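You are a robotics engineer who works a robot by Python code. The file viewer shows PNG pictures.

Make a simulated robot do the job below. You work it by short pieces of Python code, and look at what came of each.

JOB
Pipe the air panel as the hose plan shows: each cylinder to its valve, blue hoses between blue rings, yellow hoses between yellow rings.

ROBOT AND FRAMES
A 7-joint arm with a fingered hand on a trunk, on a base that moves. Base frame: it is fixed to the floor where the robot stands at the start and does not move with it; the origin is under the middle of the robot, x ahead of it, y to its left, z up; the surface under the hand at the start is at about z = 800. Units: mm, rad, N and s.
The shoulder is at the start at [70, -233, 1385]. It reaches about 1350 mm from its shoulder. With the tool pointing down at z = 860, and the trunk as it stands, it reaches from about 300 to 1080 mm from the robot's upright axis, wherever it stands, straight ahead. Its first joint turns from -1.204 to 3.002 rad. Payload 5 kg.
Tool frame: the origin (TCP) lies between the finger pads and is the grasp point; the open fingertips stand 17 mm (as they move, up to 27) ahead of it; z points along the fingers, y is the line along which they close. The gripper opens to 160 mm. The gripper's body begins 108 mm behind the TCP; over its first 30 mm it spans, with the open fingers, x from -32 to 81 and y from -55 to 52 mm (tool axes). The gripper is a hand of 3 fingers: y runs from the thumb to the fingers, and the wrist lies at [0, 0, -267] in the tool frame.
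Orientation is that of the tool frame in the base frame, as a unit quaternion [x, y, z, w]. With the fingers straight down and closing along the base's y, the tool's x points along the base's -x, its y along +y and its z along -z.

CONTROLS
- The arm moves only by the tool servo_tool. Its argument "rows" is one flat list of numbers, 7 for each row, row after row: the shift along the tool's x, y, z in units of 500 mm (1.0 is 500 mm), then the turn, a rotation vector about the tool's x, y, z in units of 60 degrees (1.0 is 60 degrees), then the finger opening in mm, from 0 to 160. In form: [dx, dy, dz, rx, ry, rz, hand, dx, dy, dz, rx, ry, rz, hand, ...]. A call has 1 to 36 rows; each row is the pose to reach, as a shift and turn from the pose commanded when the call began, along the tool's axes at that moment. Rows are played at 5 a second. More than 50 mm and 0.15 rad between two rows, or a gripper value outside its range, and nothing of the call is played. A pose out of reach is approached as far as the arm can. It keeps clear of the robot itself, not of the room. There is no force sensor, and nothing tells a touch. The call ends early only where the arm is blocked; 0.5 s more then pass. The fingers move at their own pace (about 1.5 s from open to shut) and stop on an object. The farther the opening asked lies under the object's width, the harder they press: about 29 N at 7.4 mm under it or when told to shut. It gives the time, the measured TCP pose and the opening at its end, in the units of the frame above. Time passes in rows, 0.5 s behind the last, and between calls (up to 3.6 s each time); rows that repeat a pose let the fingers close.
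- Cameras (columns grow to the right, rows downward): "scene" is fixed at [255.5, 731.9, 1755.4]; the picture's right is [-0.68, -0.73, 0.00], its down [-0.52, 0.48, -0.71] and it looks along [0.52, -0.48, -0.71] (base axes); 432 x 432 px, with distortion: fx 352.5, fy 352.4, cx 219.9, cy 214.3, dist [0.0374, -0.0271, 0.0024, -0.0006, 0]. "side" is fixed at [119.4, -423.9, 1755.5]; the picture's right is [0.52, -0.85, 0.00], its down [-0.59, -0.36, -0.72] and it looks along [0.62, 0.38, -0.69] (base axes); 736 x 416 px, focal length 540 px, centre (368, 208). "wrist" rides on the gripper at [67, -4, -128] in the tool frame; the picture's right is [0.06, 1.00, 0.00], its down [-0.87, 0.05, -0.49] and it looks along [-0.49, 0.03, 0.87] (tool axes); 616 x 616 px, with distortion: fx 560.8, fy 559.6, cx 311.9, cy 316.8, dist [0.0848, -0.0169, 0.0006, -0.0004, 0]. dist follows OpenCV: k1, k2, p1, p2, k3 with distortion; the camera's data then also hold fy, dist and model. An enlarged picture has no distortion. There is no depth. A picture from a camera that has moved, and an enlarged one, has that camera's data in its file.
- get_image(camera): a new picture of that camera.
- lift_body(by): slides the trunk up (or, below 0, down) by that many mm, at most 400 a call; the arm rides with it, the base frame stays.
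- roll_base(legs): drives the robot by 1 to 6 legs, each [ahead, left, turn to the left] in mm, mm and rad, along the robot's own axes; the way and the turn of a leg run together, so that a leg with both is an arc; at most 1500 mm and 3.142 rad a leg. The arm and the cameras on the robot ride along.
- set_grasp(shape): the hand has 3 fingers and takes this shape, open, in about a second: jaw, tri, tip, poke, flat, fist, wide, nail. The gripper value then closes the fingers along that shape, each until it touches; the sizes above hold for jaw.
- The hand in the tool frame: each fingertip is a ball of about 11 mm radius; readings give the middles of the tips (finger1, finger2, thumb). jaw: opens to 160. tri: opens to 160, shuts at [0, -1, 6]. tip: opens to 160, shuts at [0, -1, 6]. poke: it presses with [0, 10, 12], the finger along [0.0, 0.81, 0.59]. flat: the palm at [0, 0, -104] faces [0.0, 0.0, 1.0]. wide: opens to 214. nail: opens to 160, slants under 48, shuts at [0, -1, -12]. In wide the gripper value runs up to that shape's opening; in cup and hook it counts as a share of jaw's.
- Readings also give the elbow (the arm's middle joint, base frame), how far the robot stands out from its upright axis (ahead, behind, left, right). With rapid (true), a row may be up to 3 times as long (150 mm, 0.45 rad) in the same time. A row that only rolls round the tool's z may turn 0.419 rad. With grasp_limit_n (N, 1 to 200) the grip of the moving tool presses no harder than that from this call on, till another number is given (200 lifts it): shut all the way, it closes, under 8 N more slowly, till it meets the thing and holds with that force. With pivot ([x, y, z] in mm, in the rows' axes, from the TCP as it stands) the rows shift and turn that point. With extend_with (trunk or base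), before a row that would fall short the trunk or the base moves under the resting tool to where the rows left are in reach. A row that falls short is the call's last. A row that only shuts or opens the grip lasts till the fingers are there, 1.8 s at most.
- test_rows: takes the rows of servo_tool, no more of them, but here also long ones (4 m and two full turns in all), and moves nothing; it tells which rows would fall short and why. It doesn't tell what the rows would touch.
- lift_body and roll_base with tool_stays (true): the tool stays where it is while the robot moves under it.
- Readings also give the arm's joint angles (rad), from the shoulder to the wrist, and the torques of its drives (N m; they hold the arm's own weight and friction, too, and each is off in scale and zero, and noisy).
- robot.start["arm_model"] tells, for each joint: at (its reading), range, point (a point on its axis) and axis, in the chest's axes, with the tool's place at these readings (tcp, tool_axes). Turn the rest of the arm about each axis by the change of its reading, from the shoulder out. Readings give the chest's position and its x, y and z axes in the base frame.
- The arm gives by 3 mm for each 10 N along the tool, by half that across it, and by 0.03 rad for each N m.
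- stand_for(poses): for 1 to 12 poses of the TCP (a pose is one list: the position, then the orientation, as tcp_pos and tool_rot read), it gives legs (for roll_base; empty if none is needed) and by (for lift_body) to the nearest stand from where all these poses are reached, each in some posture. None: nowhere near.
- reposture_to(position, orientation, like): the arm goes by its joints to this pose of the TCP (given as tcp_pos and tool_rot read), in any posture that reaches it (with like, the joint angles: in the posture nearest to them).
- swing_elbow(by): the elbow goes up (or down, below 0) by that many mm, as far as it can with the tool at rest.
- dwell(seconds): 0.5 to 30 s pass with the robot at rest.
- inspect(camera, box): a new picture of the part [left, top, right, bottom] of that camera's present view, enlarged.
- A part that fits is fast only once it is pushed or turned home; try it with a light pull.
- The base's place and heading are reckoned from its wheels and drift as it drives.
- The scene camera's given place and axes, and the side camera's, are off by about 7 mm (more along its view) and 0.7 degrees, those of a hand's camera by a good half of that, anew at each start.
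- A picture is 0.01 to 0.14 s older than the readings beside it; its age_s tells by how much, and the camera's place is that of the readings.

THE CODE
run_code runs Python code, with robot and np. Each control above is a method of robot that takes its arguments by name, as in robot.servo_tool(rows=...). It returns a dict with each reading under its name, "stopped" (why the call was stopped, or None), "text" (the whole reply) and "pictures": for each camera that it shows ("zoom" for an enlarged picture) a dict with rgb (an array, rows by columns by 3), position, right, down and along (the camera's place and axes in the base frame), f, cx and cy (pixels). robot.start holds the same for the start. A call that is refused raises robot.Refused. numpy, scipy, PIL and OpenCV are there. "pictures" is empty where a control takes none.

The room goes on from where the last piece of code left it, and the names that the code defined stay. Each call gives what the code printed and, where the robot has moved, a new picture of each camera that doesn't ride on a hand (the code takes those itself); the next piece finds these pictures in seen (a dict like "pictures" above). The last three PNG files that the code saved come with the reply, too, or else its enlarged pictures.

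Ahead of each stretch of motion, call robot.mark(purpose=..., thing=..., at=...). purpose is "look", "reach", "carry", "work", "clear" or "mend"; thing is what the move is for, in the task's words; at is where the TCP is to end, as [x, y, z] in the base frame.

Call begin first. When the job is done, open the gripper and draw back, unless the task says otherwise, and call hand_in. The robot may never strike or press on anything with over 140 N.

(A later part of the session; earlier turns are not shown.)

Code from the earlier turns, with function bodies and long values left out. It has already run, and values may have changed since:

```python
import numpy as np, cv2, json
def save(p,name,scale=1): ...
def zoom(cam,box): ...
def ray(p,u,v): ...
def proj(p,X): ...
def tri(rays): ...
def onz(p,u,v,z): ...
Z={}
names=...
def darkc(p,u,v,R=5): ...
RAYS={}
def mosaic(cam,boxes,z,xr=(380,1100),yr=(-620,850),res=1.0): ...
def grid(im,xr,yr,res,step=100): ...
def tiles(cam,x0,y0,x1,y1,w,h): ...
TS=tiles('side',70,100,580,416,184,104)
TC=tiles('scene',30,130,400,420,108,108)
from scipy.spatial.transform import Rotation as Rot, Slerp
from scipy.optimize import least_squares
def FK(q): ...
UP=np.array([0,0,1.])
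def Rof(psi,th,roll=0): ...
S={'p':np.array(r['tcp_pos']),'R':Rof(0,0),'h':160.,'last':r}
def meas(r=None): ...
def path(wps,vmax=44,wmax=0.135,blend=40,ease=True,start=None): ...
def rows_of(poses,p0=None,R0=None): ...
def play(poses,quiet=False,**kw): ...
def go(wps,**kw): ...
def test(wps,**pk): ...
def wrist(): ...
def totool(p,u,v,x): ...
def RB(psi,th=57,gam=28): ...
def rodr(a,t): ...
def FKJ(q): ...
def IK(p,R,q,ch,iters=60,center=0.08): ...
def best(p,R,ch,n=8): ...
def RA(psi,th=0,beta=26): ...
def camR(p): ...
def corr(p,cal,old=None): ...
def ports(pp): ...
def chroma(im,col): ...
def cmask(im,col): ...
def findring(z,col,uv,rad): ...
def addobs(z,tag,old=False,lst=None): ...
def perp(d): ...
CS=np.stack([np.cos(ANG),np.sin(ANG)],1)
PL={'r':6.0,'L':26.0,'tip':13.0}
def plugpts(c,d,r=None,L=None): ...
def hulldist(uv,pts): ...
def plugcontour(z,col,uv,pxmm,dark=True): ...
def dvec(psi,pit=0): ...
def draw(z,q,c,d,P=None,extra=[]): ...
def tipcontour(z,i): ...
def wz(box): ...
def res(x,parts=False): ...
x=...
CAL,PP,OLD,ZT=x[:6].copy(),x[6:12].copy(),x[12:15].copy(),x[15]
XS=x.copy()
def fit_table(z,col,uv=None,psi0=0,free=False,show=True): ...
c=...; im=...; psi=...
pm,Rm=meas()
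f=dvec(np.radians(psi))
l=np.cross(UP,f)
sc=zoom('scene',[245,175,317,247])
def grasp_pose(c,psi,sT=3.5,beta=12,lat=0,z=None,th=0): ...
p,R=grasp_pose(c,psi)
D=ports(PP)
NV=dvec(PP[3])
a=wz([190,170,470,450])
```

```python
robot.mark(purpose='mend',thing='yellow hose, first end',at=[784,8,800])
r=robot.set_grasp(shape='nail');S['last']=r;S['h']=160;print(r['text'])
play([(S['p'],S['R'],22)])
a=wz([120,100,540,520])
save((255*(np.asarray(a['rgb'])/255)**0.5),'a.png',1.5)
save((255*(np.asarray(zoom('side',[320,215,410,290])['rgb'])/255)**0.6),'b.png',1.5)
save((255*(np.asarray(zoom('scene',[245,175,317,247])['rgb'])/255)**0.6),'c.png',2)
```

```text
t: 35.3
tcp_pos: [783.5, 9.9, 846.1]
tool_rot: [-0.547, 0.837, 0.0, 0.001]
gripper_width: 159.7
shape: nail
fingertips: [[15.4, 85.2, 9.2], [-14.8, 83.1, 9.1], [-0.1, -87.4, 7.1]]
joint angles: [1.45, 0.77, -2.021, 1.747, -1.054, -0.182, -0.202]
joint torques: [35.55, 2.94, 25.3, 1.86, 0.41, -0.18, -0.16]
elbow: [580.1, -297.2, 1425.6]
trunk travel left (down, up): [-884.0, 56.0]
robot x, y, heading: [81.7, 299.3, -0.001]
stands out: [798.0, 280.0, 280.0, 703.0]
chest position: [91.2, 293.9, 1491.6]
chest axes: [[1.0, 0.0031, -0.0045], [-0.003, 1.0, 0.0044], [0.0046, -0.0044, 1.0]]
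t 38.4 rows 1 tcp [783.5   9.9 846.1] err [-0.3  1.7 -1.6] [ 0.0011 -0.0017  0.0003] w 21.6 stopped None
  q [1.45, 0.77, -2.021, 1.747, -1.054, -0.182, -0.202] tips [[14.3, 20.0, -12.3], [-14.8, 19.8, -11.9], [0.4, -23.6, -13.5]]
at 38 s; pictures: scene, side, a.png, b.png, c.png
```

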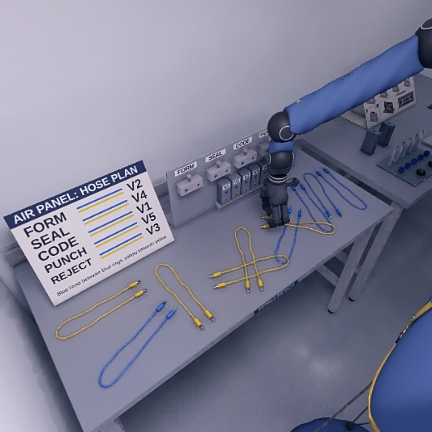

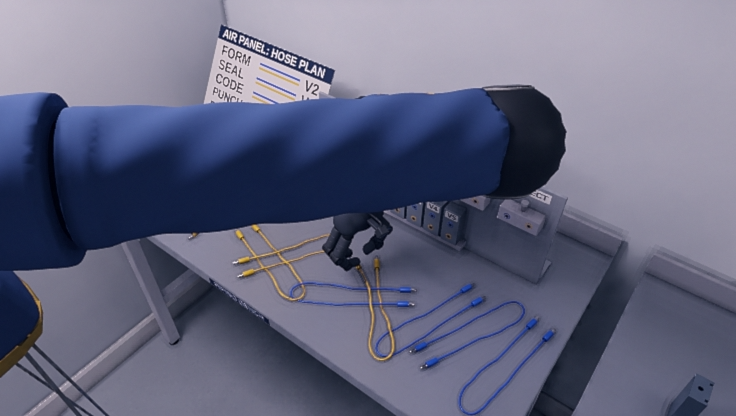

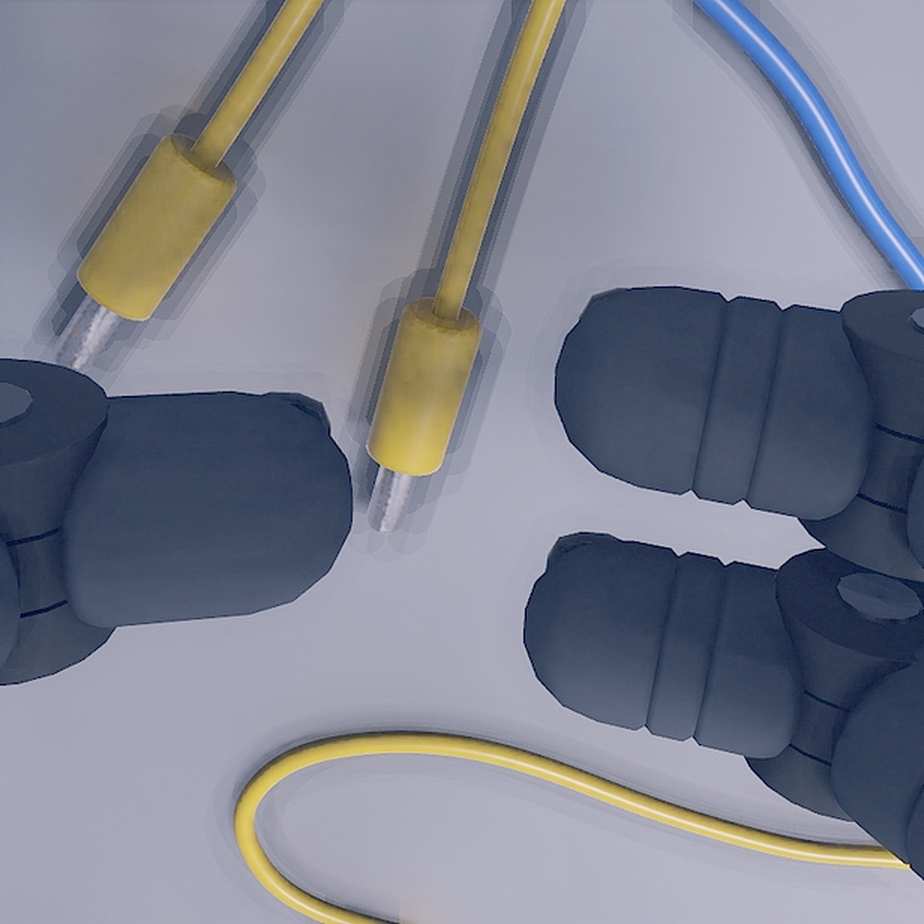

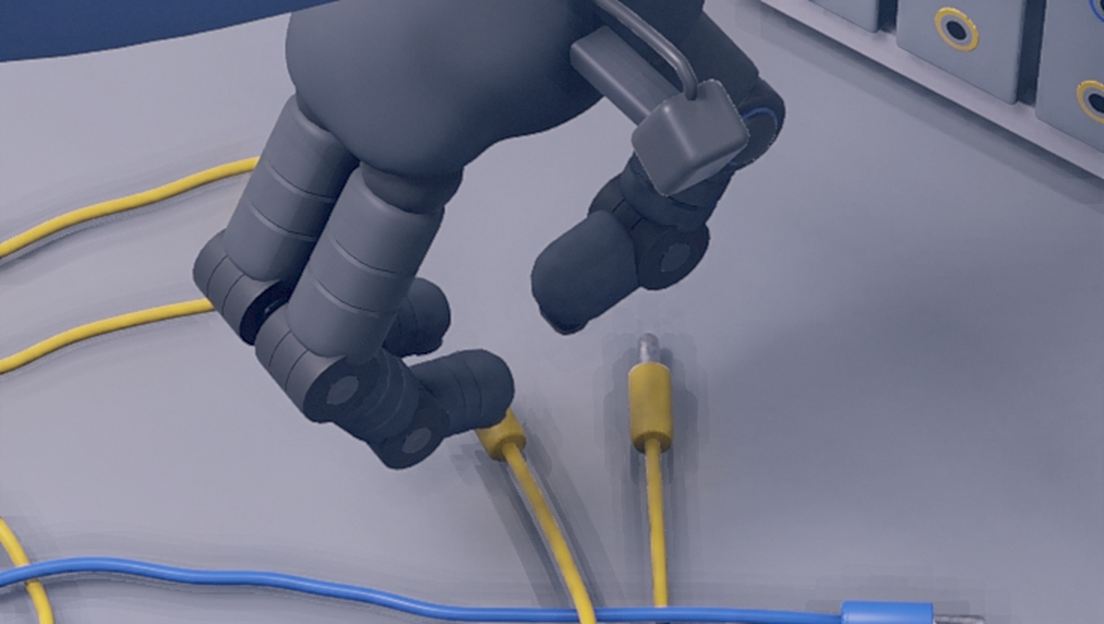

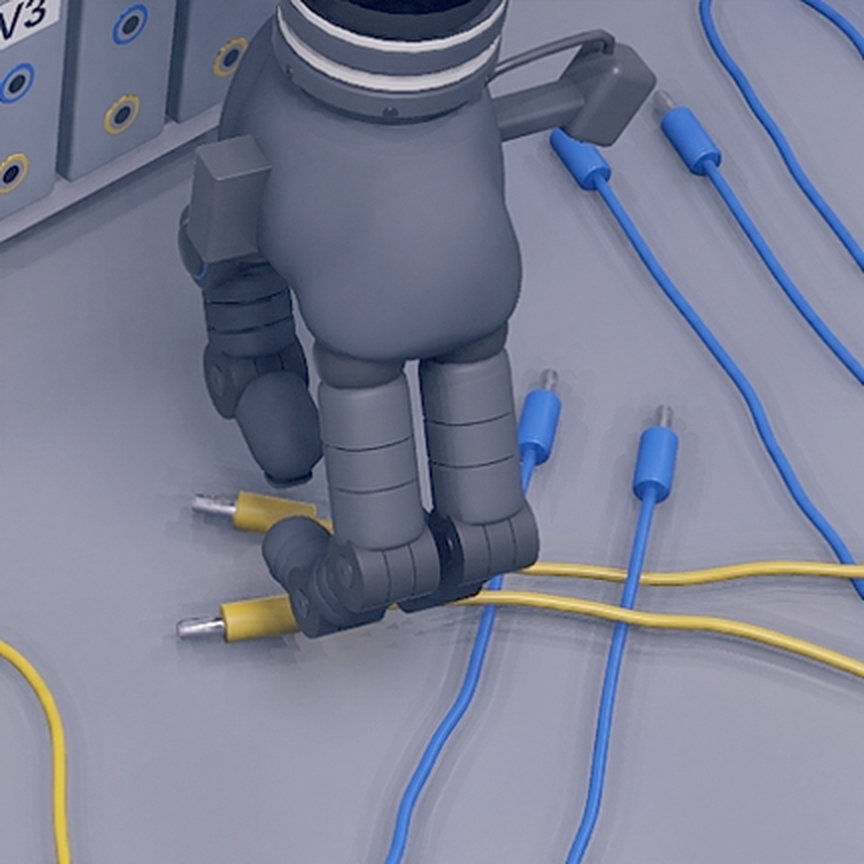

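```python
def gam(z,g=0.5): return (255*(np.asarray(z['rgb'] if isinstance(z,dict) else z)/255.)**g).astype(np.uint8)
zt_=wz([190,255,300,365]);zf1=wz([350,215,460,325]);zf2=wz([340,325,450,435])
save(np.hstack([gam(zt_,.4),gam(zf1,.4),gam(zf2,.4)]),'a.png')
zs=zoom('side',[335,230,395,264]);save(gam(zs,.45),'b.png',2)
zc=zoom('scene',[255,200,291,236]);save(gam(zc,.45),'c.png',2)
qa_=corr(a,CAL)
for n,uv,xs_ in [('th nail',(322,403),(5,7,9)),('f1 nail',(595,296),(20,22,24)),('f2 nail',(560,540),(-10,-8,-6)),('th DIP',(0,402),(13,)),('f2 DIP',(880,597),(-3,))]:
    print(n,[totool(qa_,uv[0]/1.5,uv[1]/1.5,x_).round(1).tolist() for x_ in xs_])
```

```text
th nail [[5.0, -17.3, 1.8], [7.0, -17.1, -2.2], [9.0, -16.8, -6.3]]
f1 nail [[20.0, 12.5, 1.8], [22.0, 11.6, -3.4], [24.0, 10.7, -8.7]]
f2 nail [[-10.0, 11.8, -1.2], [-8.0, 11.2, -4.4], [-6.0, 10.7, -7.6]]
th DIP [[13.0, -47.5, -18.1]]
f2 DIP [[-3.0, 42.8, -20.3]]
at 38 s; pictures: a.png, b.png, c.png
```

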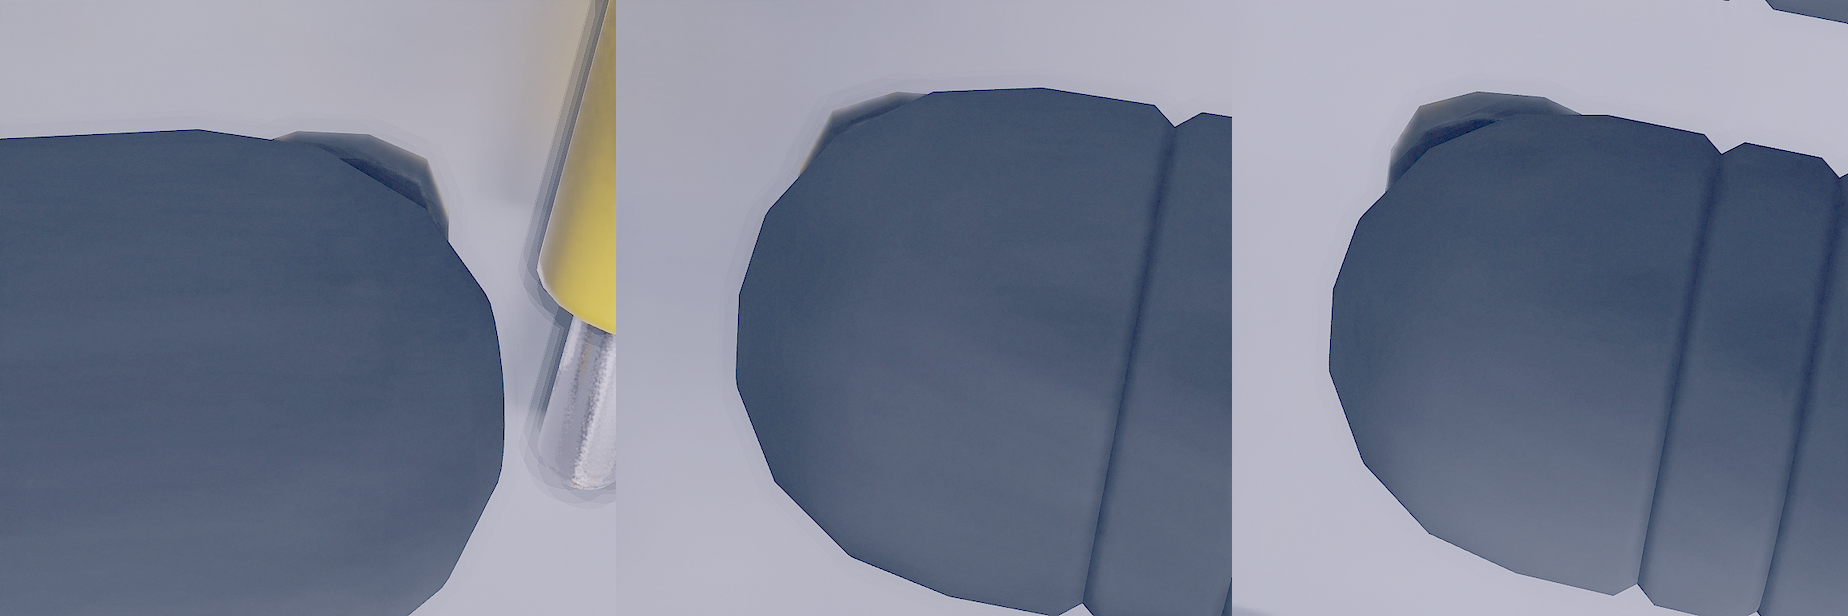

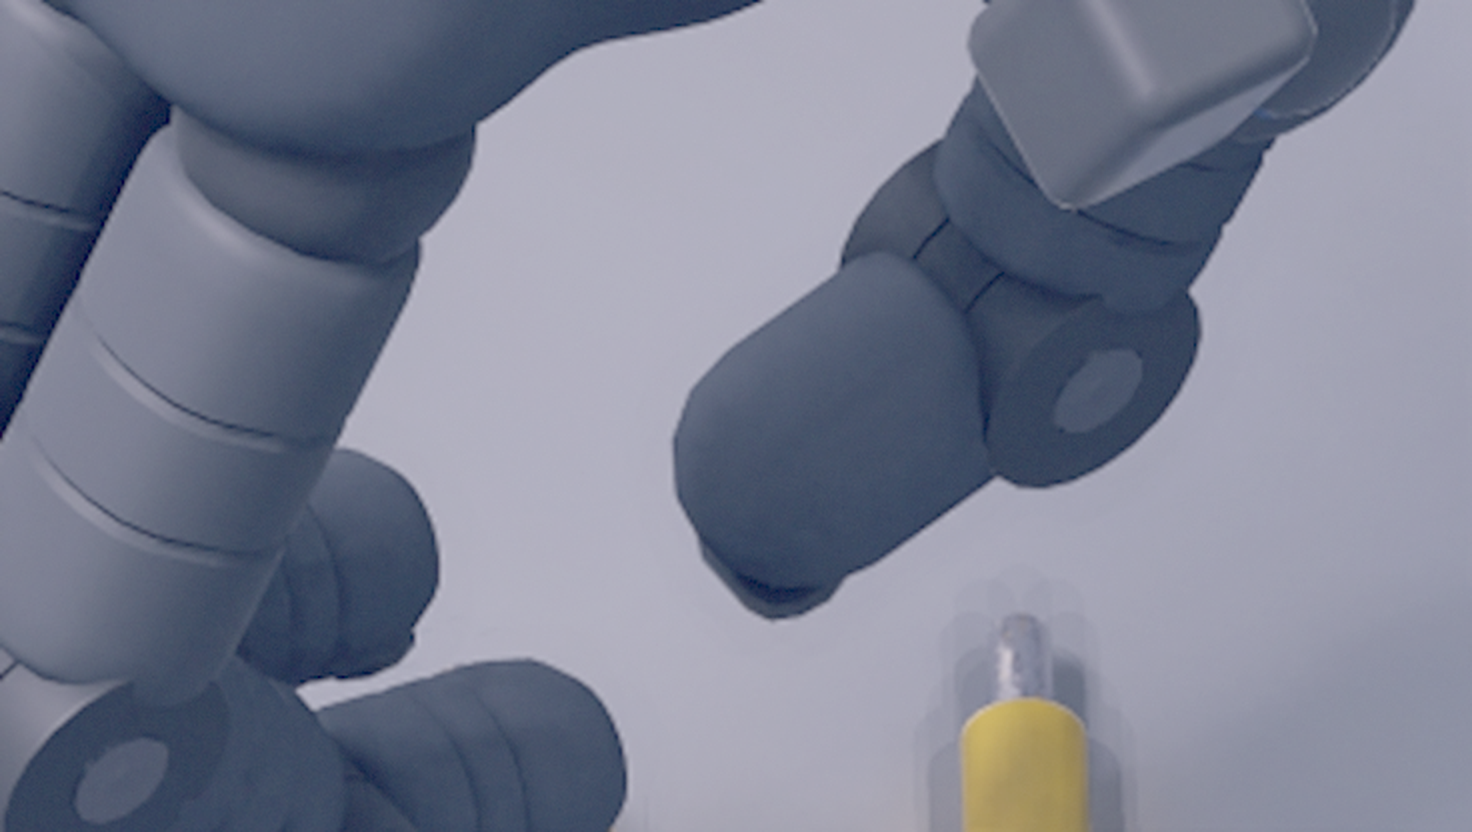

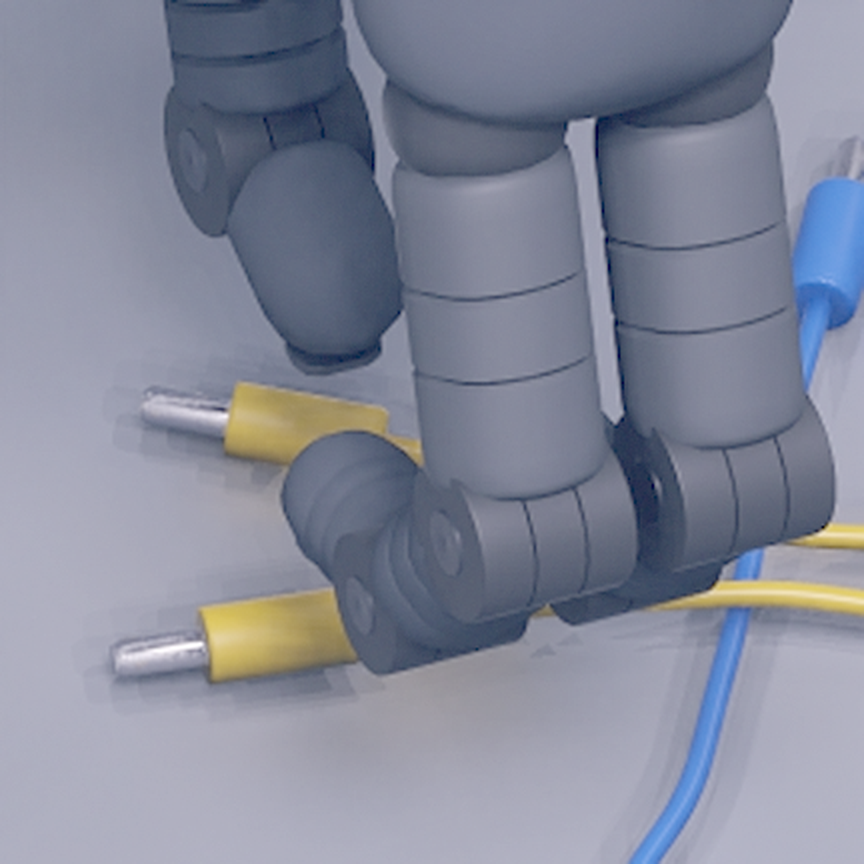

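```python
def zoom_at(X,half=20,cam='wrist'):
    q=corr(wrist(),CAL);uv=proj(q,X);h=max(51.5,half*q['f']/((X-q['position'])@q['along']))
    u=np.clip(uv[0],h,616-h);v=np.clip(uv[1],h,616-h);z=wz([u-h,v-h,u+h,v+h]);return z,proj(corr(z,CAL),X)
z,uv=zoom_at(c);c,psi,pit,e,im=fit_table(z,'y',uv,psi);print(c,psi,e);save(im,'a.png')
PIN=np.array([-7.5,-1.5,-6.3])
def npose(c,psi,beta=10,rho=0,th=0,cr=7.5,lat=0):
    f=dvec(np.radians(psi));R=RA(psi,th,beta)@Rot.from_rotvec([np.radians(rho),0,0]).as_matrix()
    X=np.array(c,float)+f*(cr-12.25)+np.cross(UP,f)*lat
    return X-R@PIN,R
p,R=npose(c,psi,rho=9);print(p)
p[2]=ZT+0.8
robot.mark(purpose='mend',thing='yellow hose, first end',at=p.round().tolist())
go([(p+[0,0,16],R,22),(p,R,22)],vmax=18,blend=10)
print(S['last']['joint torques'])
save(gam(wz([170,170,490,490]),.6),'b.png',1.3)
save(gam(zoom('side',[320,225,410,300]),.6),'c.png',1.5)
```

```text
[791.98882443  17.41387761 806.41687209] 55.60983388865279 0.49808307110744043
[785.75706294   6.86828919 799.95978385]
t 39.7 rows 5 tcp [786.7   8.1 801.3] err [0.9 1.2 0.1] [-0.0003  0.0037  0.0041] w 21.3 stopped None
  q [1.386, 0.749, -2.059, 1.759, -0.96, -0.398, -0.182] tips [[15.0, 20.7, -12.4], [-14.3, 21.2, -11.8], [0.0, -22.8, -12.6]]
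[32.79, 4.01, 22.02, 1.71, 0.23, -0.63, -0.15]
at 40 s; pictures: scene, side, a.png, b.png, c.png
```

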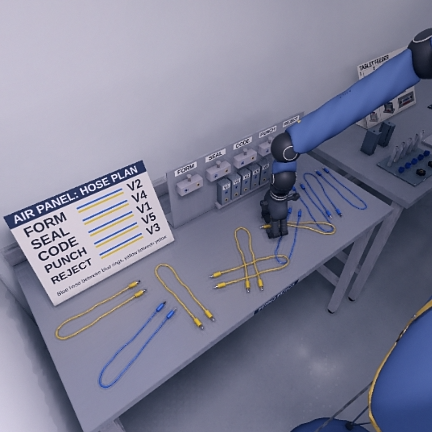

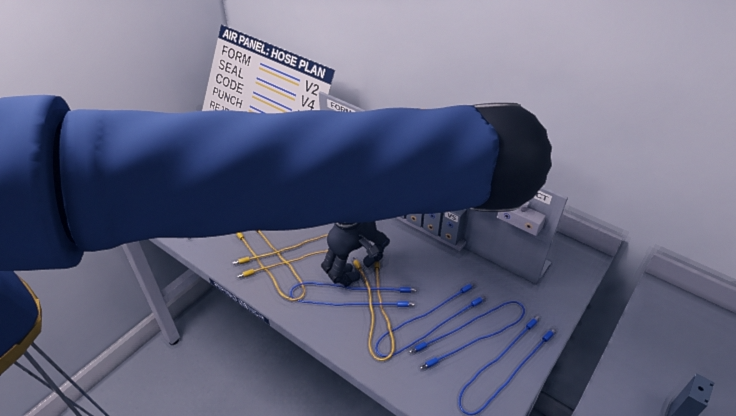

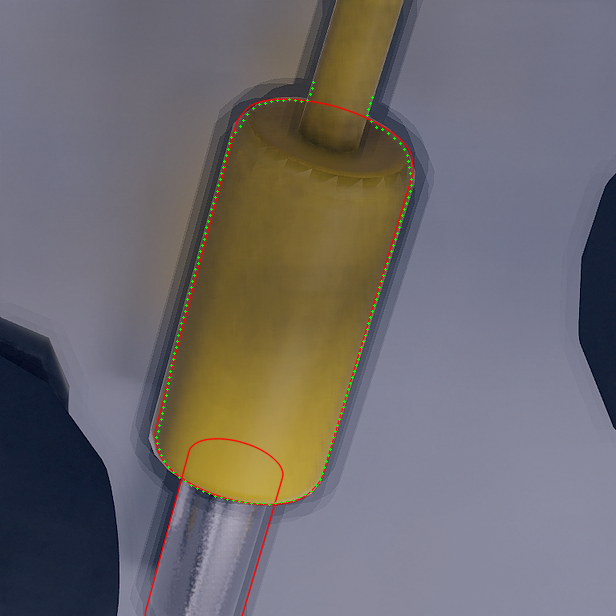

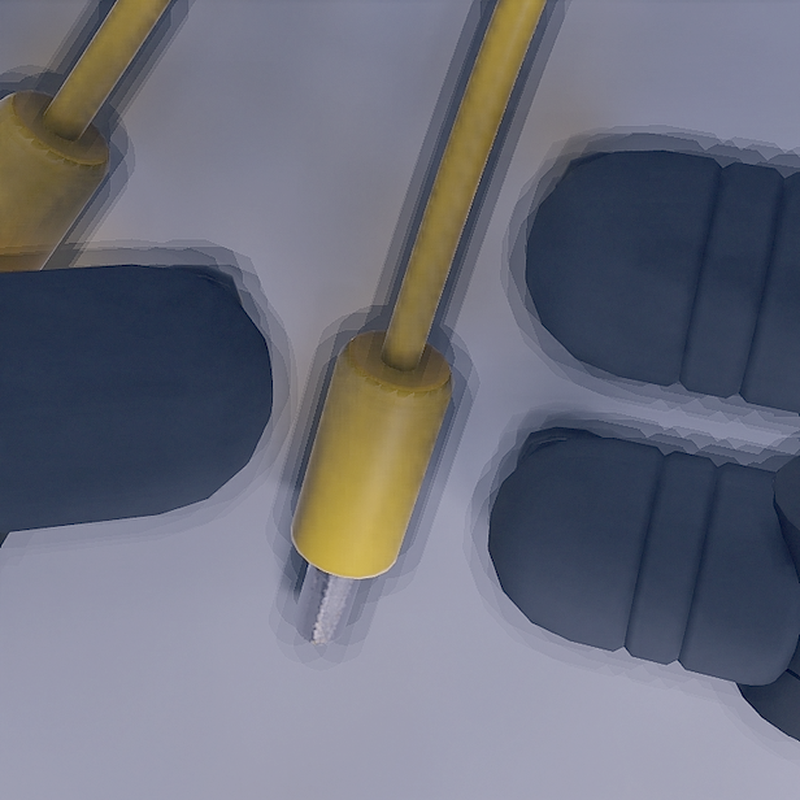

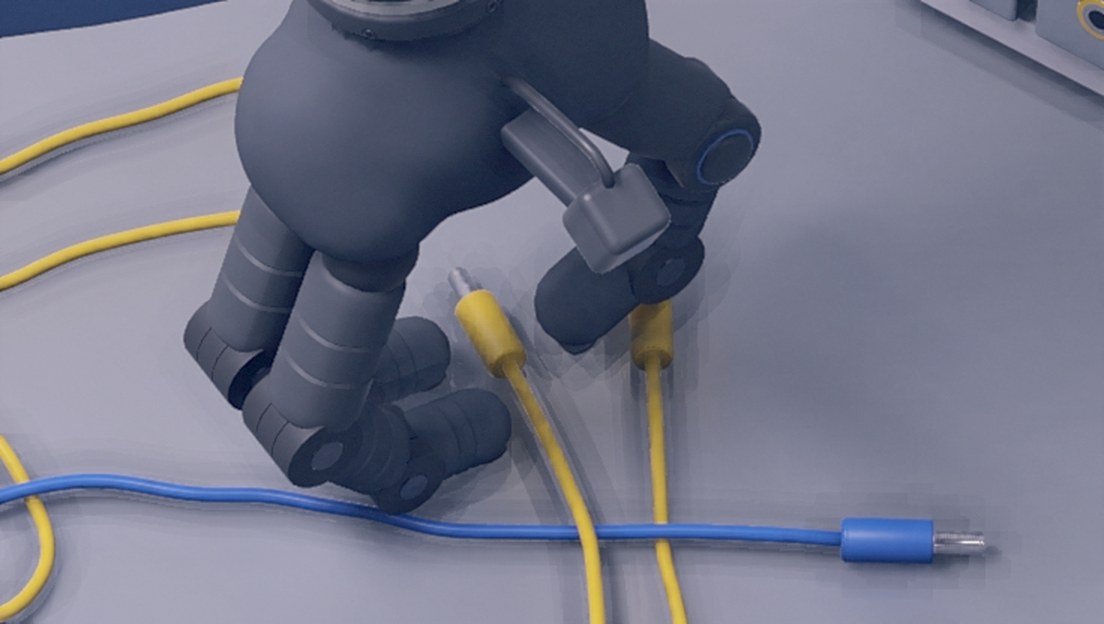

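```python
p3=p+np.array([-0.9,-1.2,-2.2])
play([(p3,R,22),(p3,R,0),(p3,R,0),(p3,R,0)],grasp_limit_n=6)
print(S['last']['joint torques'])
save(gam(wz([170,170,490,490]),.6),'a.png',1.3)
if S['last']['gripper_width']>3:
    robot.mark(purpose='carry',thing='yellow hose, first end to FORM',at=(D['FORMy']-NV*25+UP*5).round().tolist())
    play([(p3+UP*dz,R,0) for dz in (6,14,22,30)])
    save(gam(wz([170,170,490,490]),.6),'b.png',1.3)
    save(gam(zoom('side',[320,225,410,300]),.6),'c.png',1.5)
```

```text
t 41.4 rows 4 tcp [784.5   6.  800.7] err [-0.4  0.3  1.7] [0.0024 0.0031 0.0043] w 2.0 stopped None
  q [1.384, 0.75, -2.059, 1.759, -0.956, -0.4, -0.185] tips [[14.4, 6.0, -11.5], [-14.7, 11.7, -12.5], [-0.2, -15.6, -14.0]]
[32.78, 3.94, 22.93, 2.27, 0.47, -0.73, -0.15]
at 42 s; pictures: scene, side, a.png
```

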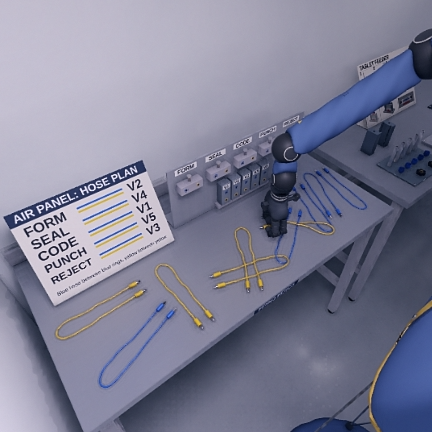

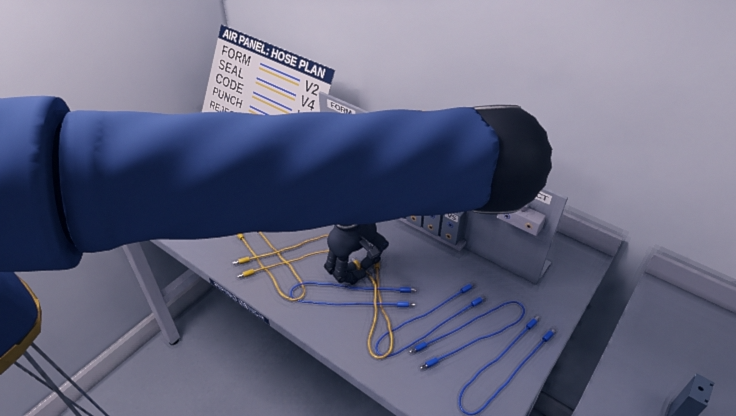

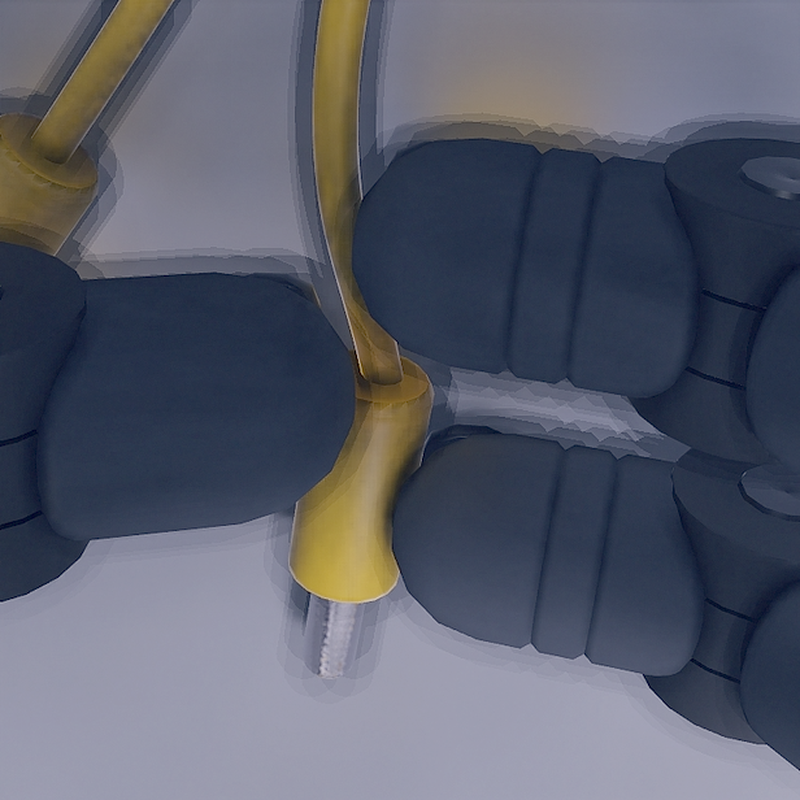

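```python
robot.mark(purpose='carry',thing='yellow hose, first end to FORM',at=(D['FORMy']-NV*25+UP*5).round().tolist())
play([(p3+UP*dz,R,0) for dz in (6,14,22,30)])
save(gam(wz([170,170,490,490]),.6),'a.png',1.3)
save(gam(zoom('side',[320,225,410,300]),.6),'b.png',1.5)
save(gam(zoom('scene',[245,185,305,245]),.6),'c.png',2)
```

```text
t 42.8 rows 4 tcp [785.2   6.4 829.5] err [0.3 0.7 0.5] [0.0024 0.0031 0.0043] w 0.0 stopped None
  q [1.415, 0.77, -2.044, 1.799, -1.0, -0.393, -0.161] tips [[14.8, 5.5, -11.9], [-14.9, 10.0, -11.4], [-0.4, -13.4, -12.7]]
at 43 s; pictures: scene, side, a.png, b.png, c.png
```

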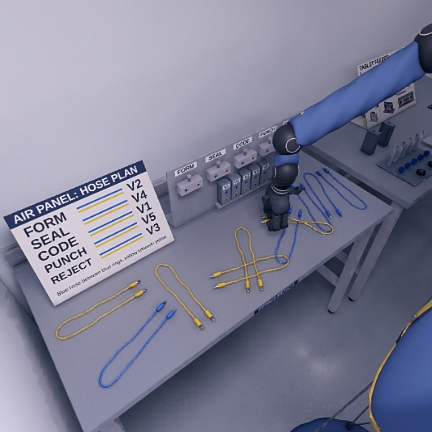

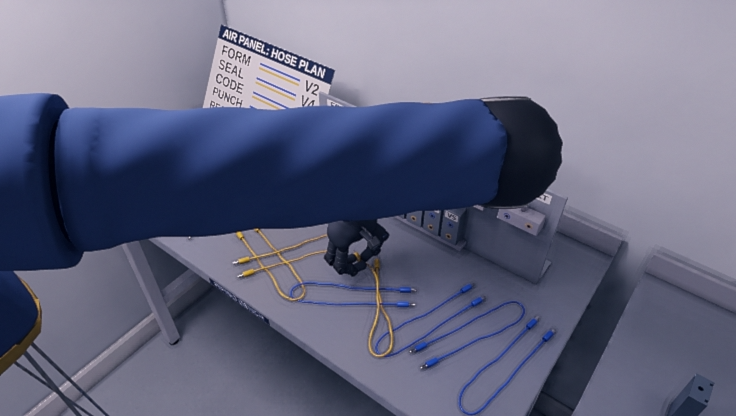

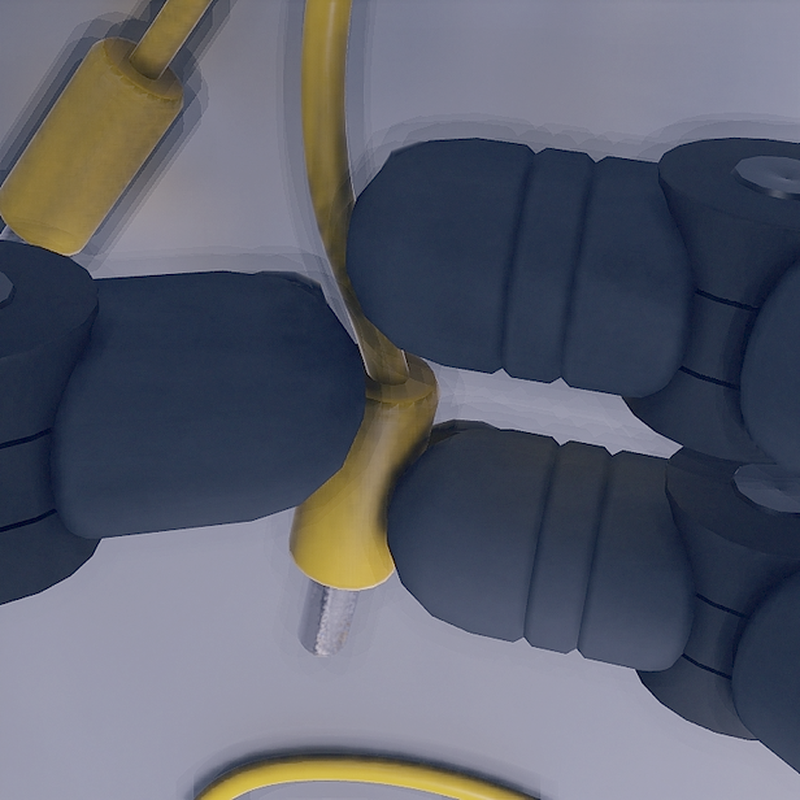

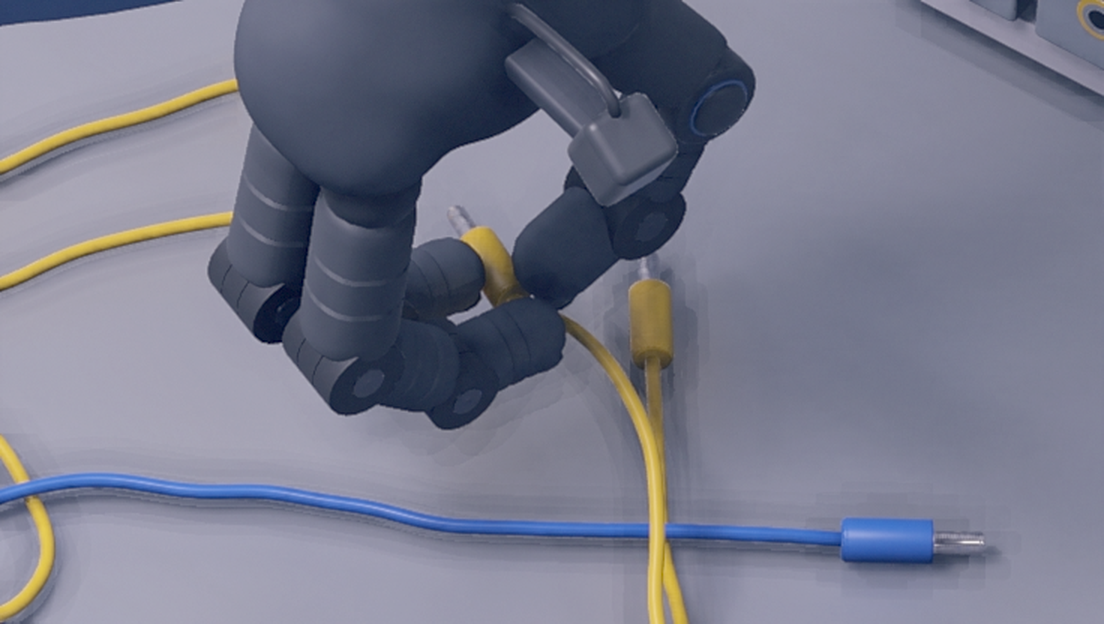

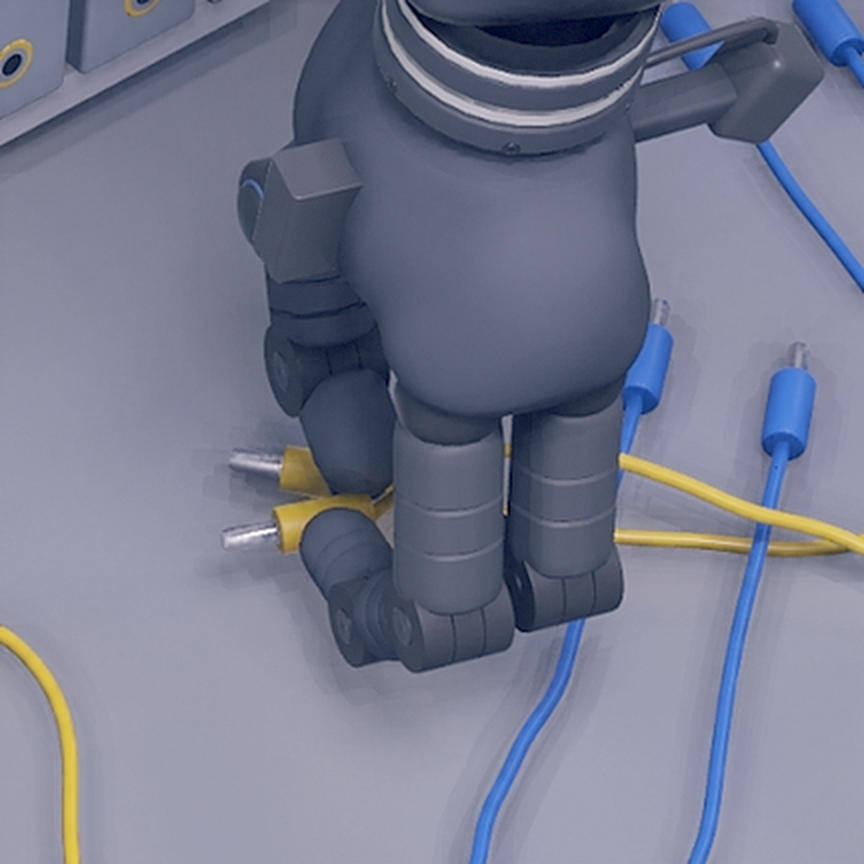

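```python
CALS={'wrist':CAL}
known={'B':(np.array([XS[22],XS[23],ZT+6]),XS[24],'y'),'C':(np.array([XS[25],XS[26],ZT+6]),XS[27],'b'),'A':(np.array([XS[19],XS[20],ZT+6]),XS[21],'y')}
FIX={}
def setup_fixed(cam,ci,T):
    full=robot.start['pictures'][cam];pin={k:v for k,v in full.items() if k not in('rgb','dist')};pin['fy']=pin['f']
    uvs={n:proj(pin,RAYS[n][ci][0]+1000*RAYS[n][ci][1]) for n in names}
    f0=lambda v:np.r_[np.concatenate([(proj(corr(pin,v),D[n])-uvs[n])/0.1 for n in names]),v[:3]/10,v[3:]/0.015]
    v=least_squares(f0,np.zeros(6),x_scale='jac').x;po=[]
    for k,(c_,ps_,col) in known.items():
        z=min(T,key=lambda t:np.abs((proj(corr(t,v),c_)-np.array(t['rgb'].shape[1::-1])/2)/np.array(t['rgb'].shape[1::-1])).max());q=corr(z,v)
        pxmm=z['f']/((c_-q['position'])@q['along']);po.append((z,c_,ps_,plugcontour(z,col,proj(q,c_),pxmm,dark=False),pxmm))
    FIX[cam]=(pin,uvs,po,v)
def fit_fixed(cam):
    pin,uvs,po,v=FIX[cam];D=ports(PP)
    f1=lambda v:np.r_[np.concatenate([(proj(corr(pin,v),D[n])-uvs[n])/0.12 for n in names]),v[:3]/10,v[3:]/0.015,np.concatenate([hulldist(proj(corr(z,v),plugpts(c_,dvec(ps_))),P)/pxmm/0.5*np.sqrt(6/len(P)) for z,c_,ps_,P,pxmm in po])]
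    s=least_squares(f1,v,x_scale='jac');CALS[cam]=s.x;print(cam,s.x.round(4),'port rms',np.sqrt(np.mean(s.fun[:40]**2)).round(2),'plug',np.sqrt(np.sum(s.fun[46:]**2)/18).round(2))
for cam,ci,T in (('side',0,TS),('scene',1,TC)): setup_fixed(cam,ci,T);fit_fixed(cam)
def look(cam,X,half=22):
    """zoomed, calibrated picture of cam around the point X"""
    full=robot.get_image(camera=cam)['pictures'][cam];H,W=full['rgb'].shape[:2]
    q=corr(full,CALS[cam]);uv=proj(q,X);k=max(1/12,half*q['f']/((X-q['position'])@q['along'])/H)
    w,h=k*W,k*H;u=np.clip(uv[0],w,W-w);v=np.clip(uv[1],h,H-h);z=zoom(cam,[u-w,v-h,u+w,v+h])
    q=corr(z,CALS[cam]);q['tcp']=meas();q['cam']=cam;q['raw']={k:v for k,v in z.items() if k!='rgb'};return q
def crop(q,X,half=26,out=560):
    uv=proj(q,X);s=q['f']/((X-q['position'])@q['along']);k=out/(2*half*s)
    M=np.array([[k,0,out/2-k*uv[0]],[0,k,out/2-k*uv[1]]]);r=dict(q)
    r['rgb']=cv2.warpAffine(np.asarray(q['rgb']).astype(np.uint8),M,(out,out),flags=cv2.INTER_CUBIC,borderMode=cv2.BORDER_REPLICATE)
    r['f']=q['f']*k;r['cx']=k*(q['cx']-uv[0])+out/2;r['cy']=k*(q['cy']-uv[1])+out/2;r.pop('fy',None);r['k']=k;return r
def fingercaps():
    pm,Rm=meas();out=[]
    for i,t in enumerate(np.array(S['last']['fingertips'])):
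        sg=-1 if i==2 else 1;t=t.copy();t[0]=(15,-15,0)[i]
        pts=[t,t+[0,sg*23.5,-8],np.array([t[0],sg*60,-50]),np.array([t[0],sg*42,-105])]
        for a_,b_ in zip(pts,pts[1:]): out.append((pm+Rm@a_,pm+Rm@b_,12.5 if i==2 else 11.3))
    return out
def occluded(q,P,caps,margin=0.9,dmax=None):
    o=np.array(q['position']);Dd=q['along']+np.outer((P[:,0]-q['cx'])/q['f'],q['right'])+np.outer((P[:,1]-q['cy'])/q['f'],q['down']);Dd/=np.linalg.norm(Dd,axis=1)[:,None]
    occ=np.zeros(len(P),bool)
    for a_,b_,r_ in caps:
        for t in np.linspace(0,1,9):
            X=a_+(b_-a_)*t-o
            if dmax is None or np.linalg.norm(X)<dmax: occ|=np.linalg.norm(np.cross(Dd,X),axis=1)<r_+margin
    return occ
def tippts(c,d):
    a,b=perp(d);ring=CS@np.stack([a,b]);e=PL['L']/2+PL['tip']
    return np.vstack([c+d*s+ring*r_ for s,r_ in ((PL['L']/2,3.1),(e-1.4,3.1),(e-0.4,2.6),(e,1.7))])
def overlay(q,c,d,P=None,extra=[],g=0.65):
    im=gam(q,g).copy()
    for pts in (plugpts(c,d),tippts(c,d)):
        H=cv2.convexHull(proj(q,pts).astype(np.float32));cv2.polylines(im,[np.round(H*8).astype(np.int32)],True,(255,0,0),1,cv2.LINE_AA,3)
    if P is not None:
        for u,v in P: cv2.circle(im,(int(u),int(v)),1,(0,255,0),-1)
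    for X in extra: cv2.drawMarker(im,tuple(int(round(t)) for t in proj(q,X)),(0,255,255),0,14,1)
    return im
PL['tip']=12.3
pm,Rm=meas();d0=Rm@np.array([-np.cos(.19),-np.sin(.19),0]);c0=pm+Rm@(PIN+[0,0,2])+d0*6
V=[crop(look(cam,c0+d0*6),c0+d0*6) for cam in ('wrist','side','scene')]
save(np.hstack([overlay(q,c0,d0) for q in V]),'a.png')
```

```text
side [ 0.1185  0.3922  4.2855 -0.0008 -0.0052 -0.0108] port rms 0.61 plug 1.35
scene [-9.7529 -3.2067 11.6136 -0.007   0.0013 -0.002 ] port rms 0.51 plug 1.2
at 43 s; pictures: a.png
```

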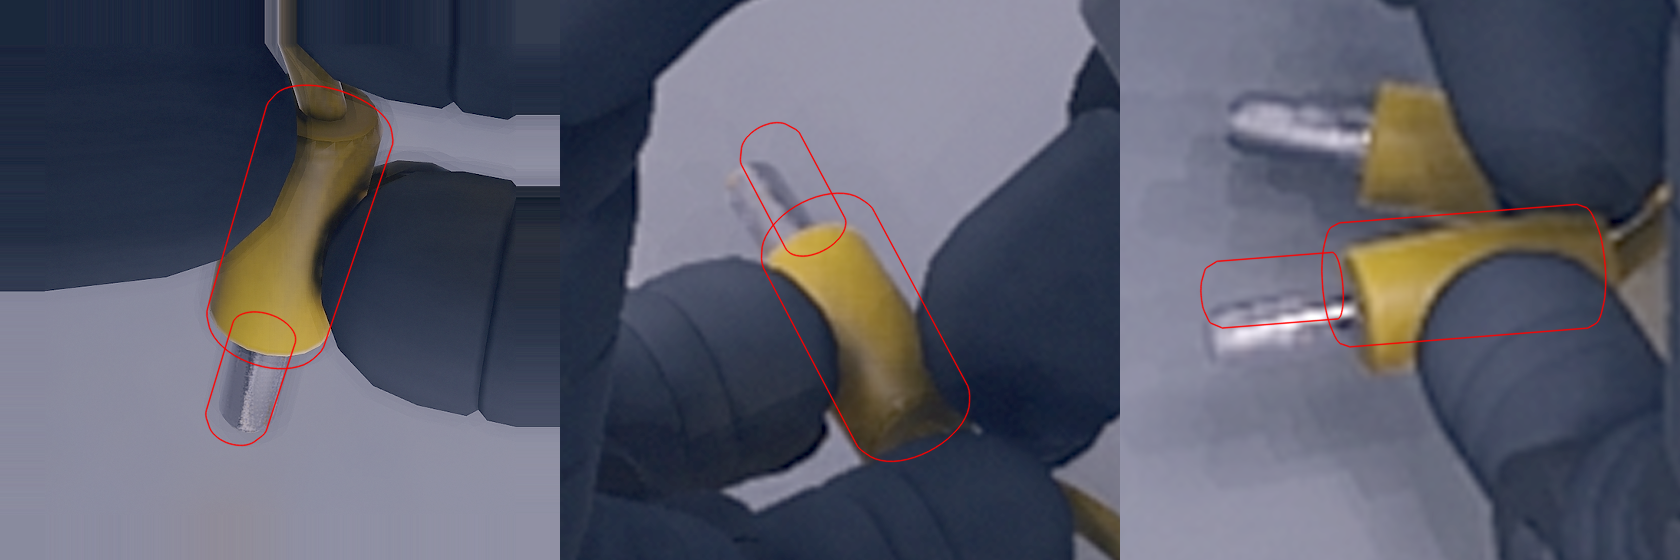

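```python
def bodycontour(q,col,c,d,caps,band=3.0):
    s=q['f']/((c-q['position'])@q['along'])
    ch,im=chroma(q['rgb'],col);m=cmask(q['rgb'],col).astype(np.uint8);m=cv2.morphologyEx(m,cv2.MORPH_CLOSE,np.ones((7,7),np.uint8))
    cs,_=cv2.findContours(m,cv2.RETR_EXTERNAL,cv2.CHAIN_APPROX_NONE)
    if not cs: return np.zeros((0,2))
    P=np.vstack([k[:,0] for k in cs]).astype(float)
    ok=np.abs(hulldist(proj(q,plugpts(c,d)),P))<band*s
    ok&=~occluded(q,P,caps)
    # not near the hose's exit
    hx=proj(q,np.array([c-d*t for t in np.arange(11,24,1.5)]));ok&=np.min(np.linalg.norm(P[:,None]-hx[None],axis=2),1)>3.6*s
    P=P[ok];return P[::max(1,len(P)//120)]
def tipedges(q,c,d,caps,rng_=0.9):
    s=q['f']/((c-q['position'])@q['along'])
    uv=proj(q,tippts(c,d));H=uv[cv2.convexHull(uv.astype(np.float32),returnPoints=False)[:,0]];pts=[];ns=[];ce=H.mean(0)
    for a_,b_ in zip(H,np.roll(H,-1,0)):
        L=np.linalg.norm(b_-a_);n=np.array([(b_-a_)[1],-(b_-a_)[0]])/max(L,1e-9)
        if n@(a_-ce)<0:n=-n
        for t in np.arange(0,L,0.35*s): pts.append(a_+(b_-a_)*t/max(L,1e-9));ns.append(n)
    pts=np.array(pts);ns=np.array(ns);keep=[0]
    for i in range(1,len(pts)):
        if np.linalg.norm(pts[i]-pts[keep[-1]])>0.3*s: keep.append(i)
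    pts,ns=pts[keep],ns[keep]
    ok=(hulldist(proj(q,plugpts(c,d)),pts)>0.8*s)&~occluded(q,pts,caps);pts,ns=pts[ok],ns[ok]
    g=np.log(cv2.GaussianBlur(np.asarray(q['rgb']).astype(np.float32).mean(2),(0,0),1.0)+8);t=np.arange(-rng_*s,rng_*s,0.5);out=[]
    for p_,n in zip(pts,ns):
        u=(p_[0]+t*n[0])[None].astype(np.float32);v=(p_[1]+t*n[1])[None].astype(np.float32)
        gr=np.abs(np.gradient(cv2.remap(g,u,v,cv2.INTER_LINEAR)[0]))*np.exp(-0.5*(t/(rng_*s))**2);k=np.argmax(gr)
        if gr[k]>0.006 and 0<k<len(t)-1: out.append(p_+t[k]*n)
    return np.array(out).reshape(-1,2)
def fit_hand(V,col,c0,d0,clicks={},usetip=('wrist',),sig=None,prior=3.,verbose=True):
    caps=fingercaps();c,d=c0.copy(),d0.copy();off=np.zeros((len(V),2));pm,Rm=meas()
    sig=sig or {'wrist':0.02,'side':0.7,'scene':0.7}
    def shifted(q,o):
        r=dict(q);s=q['f']/((c0-q['position'])@q['along']);r['cx']=q['cx']+o[0]*s;r['cy']=q['cy']+o[1]*s;return r,s
    for it,band in enumerate((4,2,1.2,0.9)):
        Q=[shifted(q,o)[0] for q,o in zip(V,off)]
        PB=[bodycontour(q,col,c,d,caps,band) for q in Q]
        PT_=[tipedges(q,c,d,caps,1.0 if it==2 else 0.6) if (it>=2 and q['cam'] in usetip) else np.zeros((0,2)) for q in Q]
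        def f(v):
            cc=v[:3];dd=dvec(v[3],v[4]);out=[(cc-c0)/prior,(dd-d0)/0.3]
            for j,q in enumerate(V):
                o=v[5+2*j:7+2*j];r,s=shifted(q,o);out.append(o/sig[q['cam']]);e=0.12 if q['cam']=='wrist' else 0.25
                if len(PB[j]): out.append(hulldist(proj(r,plugpts(cc,dd)),PB[j])/s/e*0.5)
                if len(PT_[j]): out.append(hulldist(proj(r,tippts(cc,dd)),PT_[j])/s/e*0.5)
                if q['cam'] in clicks: out.append((proj(r,cc+dd*(PL['L']/2+PL['tip']-0.5))-clicks[q['cam']])/s/e)
            return np.concatenate(out)
        v0=np.r_[c,np.arctan2(d[1],d[0]),np.arcsin(d[2]),off.ravel()]
        so=least_squares(f,v0,loss='soft_l1' if it<2 else 'cauchy',x_scale=np.r_[1,1,1,.05,.05,np.ones(off.size)]);v=so.x;c=v[:3];d=dvec(v[3],v[4]);off=v[5:].reshape(-1,2)
    Q=[shifted(q,o)[0] for q,o in zip(V,off)]
    im=np.hstack([overlay(q,c,d,np.vstack([a_,b_])) for q,a_,b_ in zip(Q,PB,PT_)])
    ct=Rm.T@(c-pm);dt=Rm.T@d
    if verbose: print('in hand c',ct.round(2),'beta %.1f dip %.1f'%(np.degrees(np.arctan2(-dt[1],-dt[0])),np.degrees(np.arcsin(dt[2]))),'tip',(ct+dt*24.55).round(2),'| world yaw %.1f pitch %.1f'%tuple(np.degrees(v[3:5])),'off',off.round(2).tolist())
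    return ct,dt,im
for VV in (V[:1],V):
    ct,dt,im=fit_hand(VV,'y',c0,d0,usetip=('wrist',))
save(im,'a.png')
```

```text
in hand c [-18.79  -2.65   4.56] beta 8.5 dip 0.0 tip [-43.07  -6.28   4.56] | world yaw 57.4 pitch 1.3 off [[-0.0, 0.0]]
in hand c [-13.53  -3.18  -3.17] beta 6.2 dip 9.0 tip [-37.63  -5.79   0.67] | world yaw 58.4 pitch -7.9 off [[-0.0, 0.0], [-0.54, 1.67], [2.99, -0.09]]
at 43 s; pictures: a.png
```

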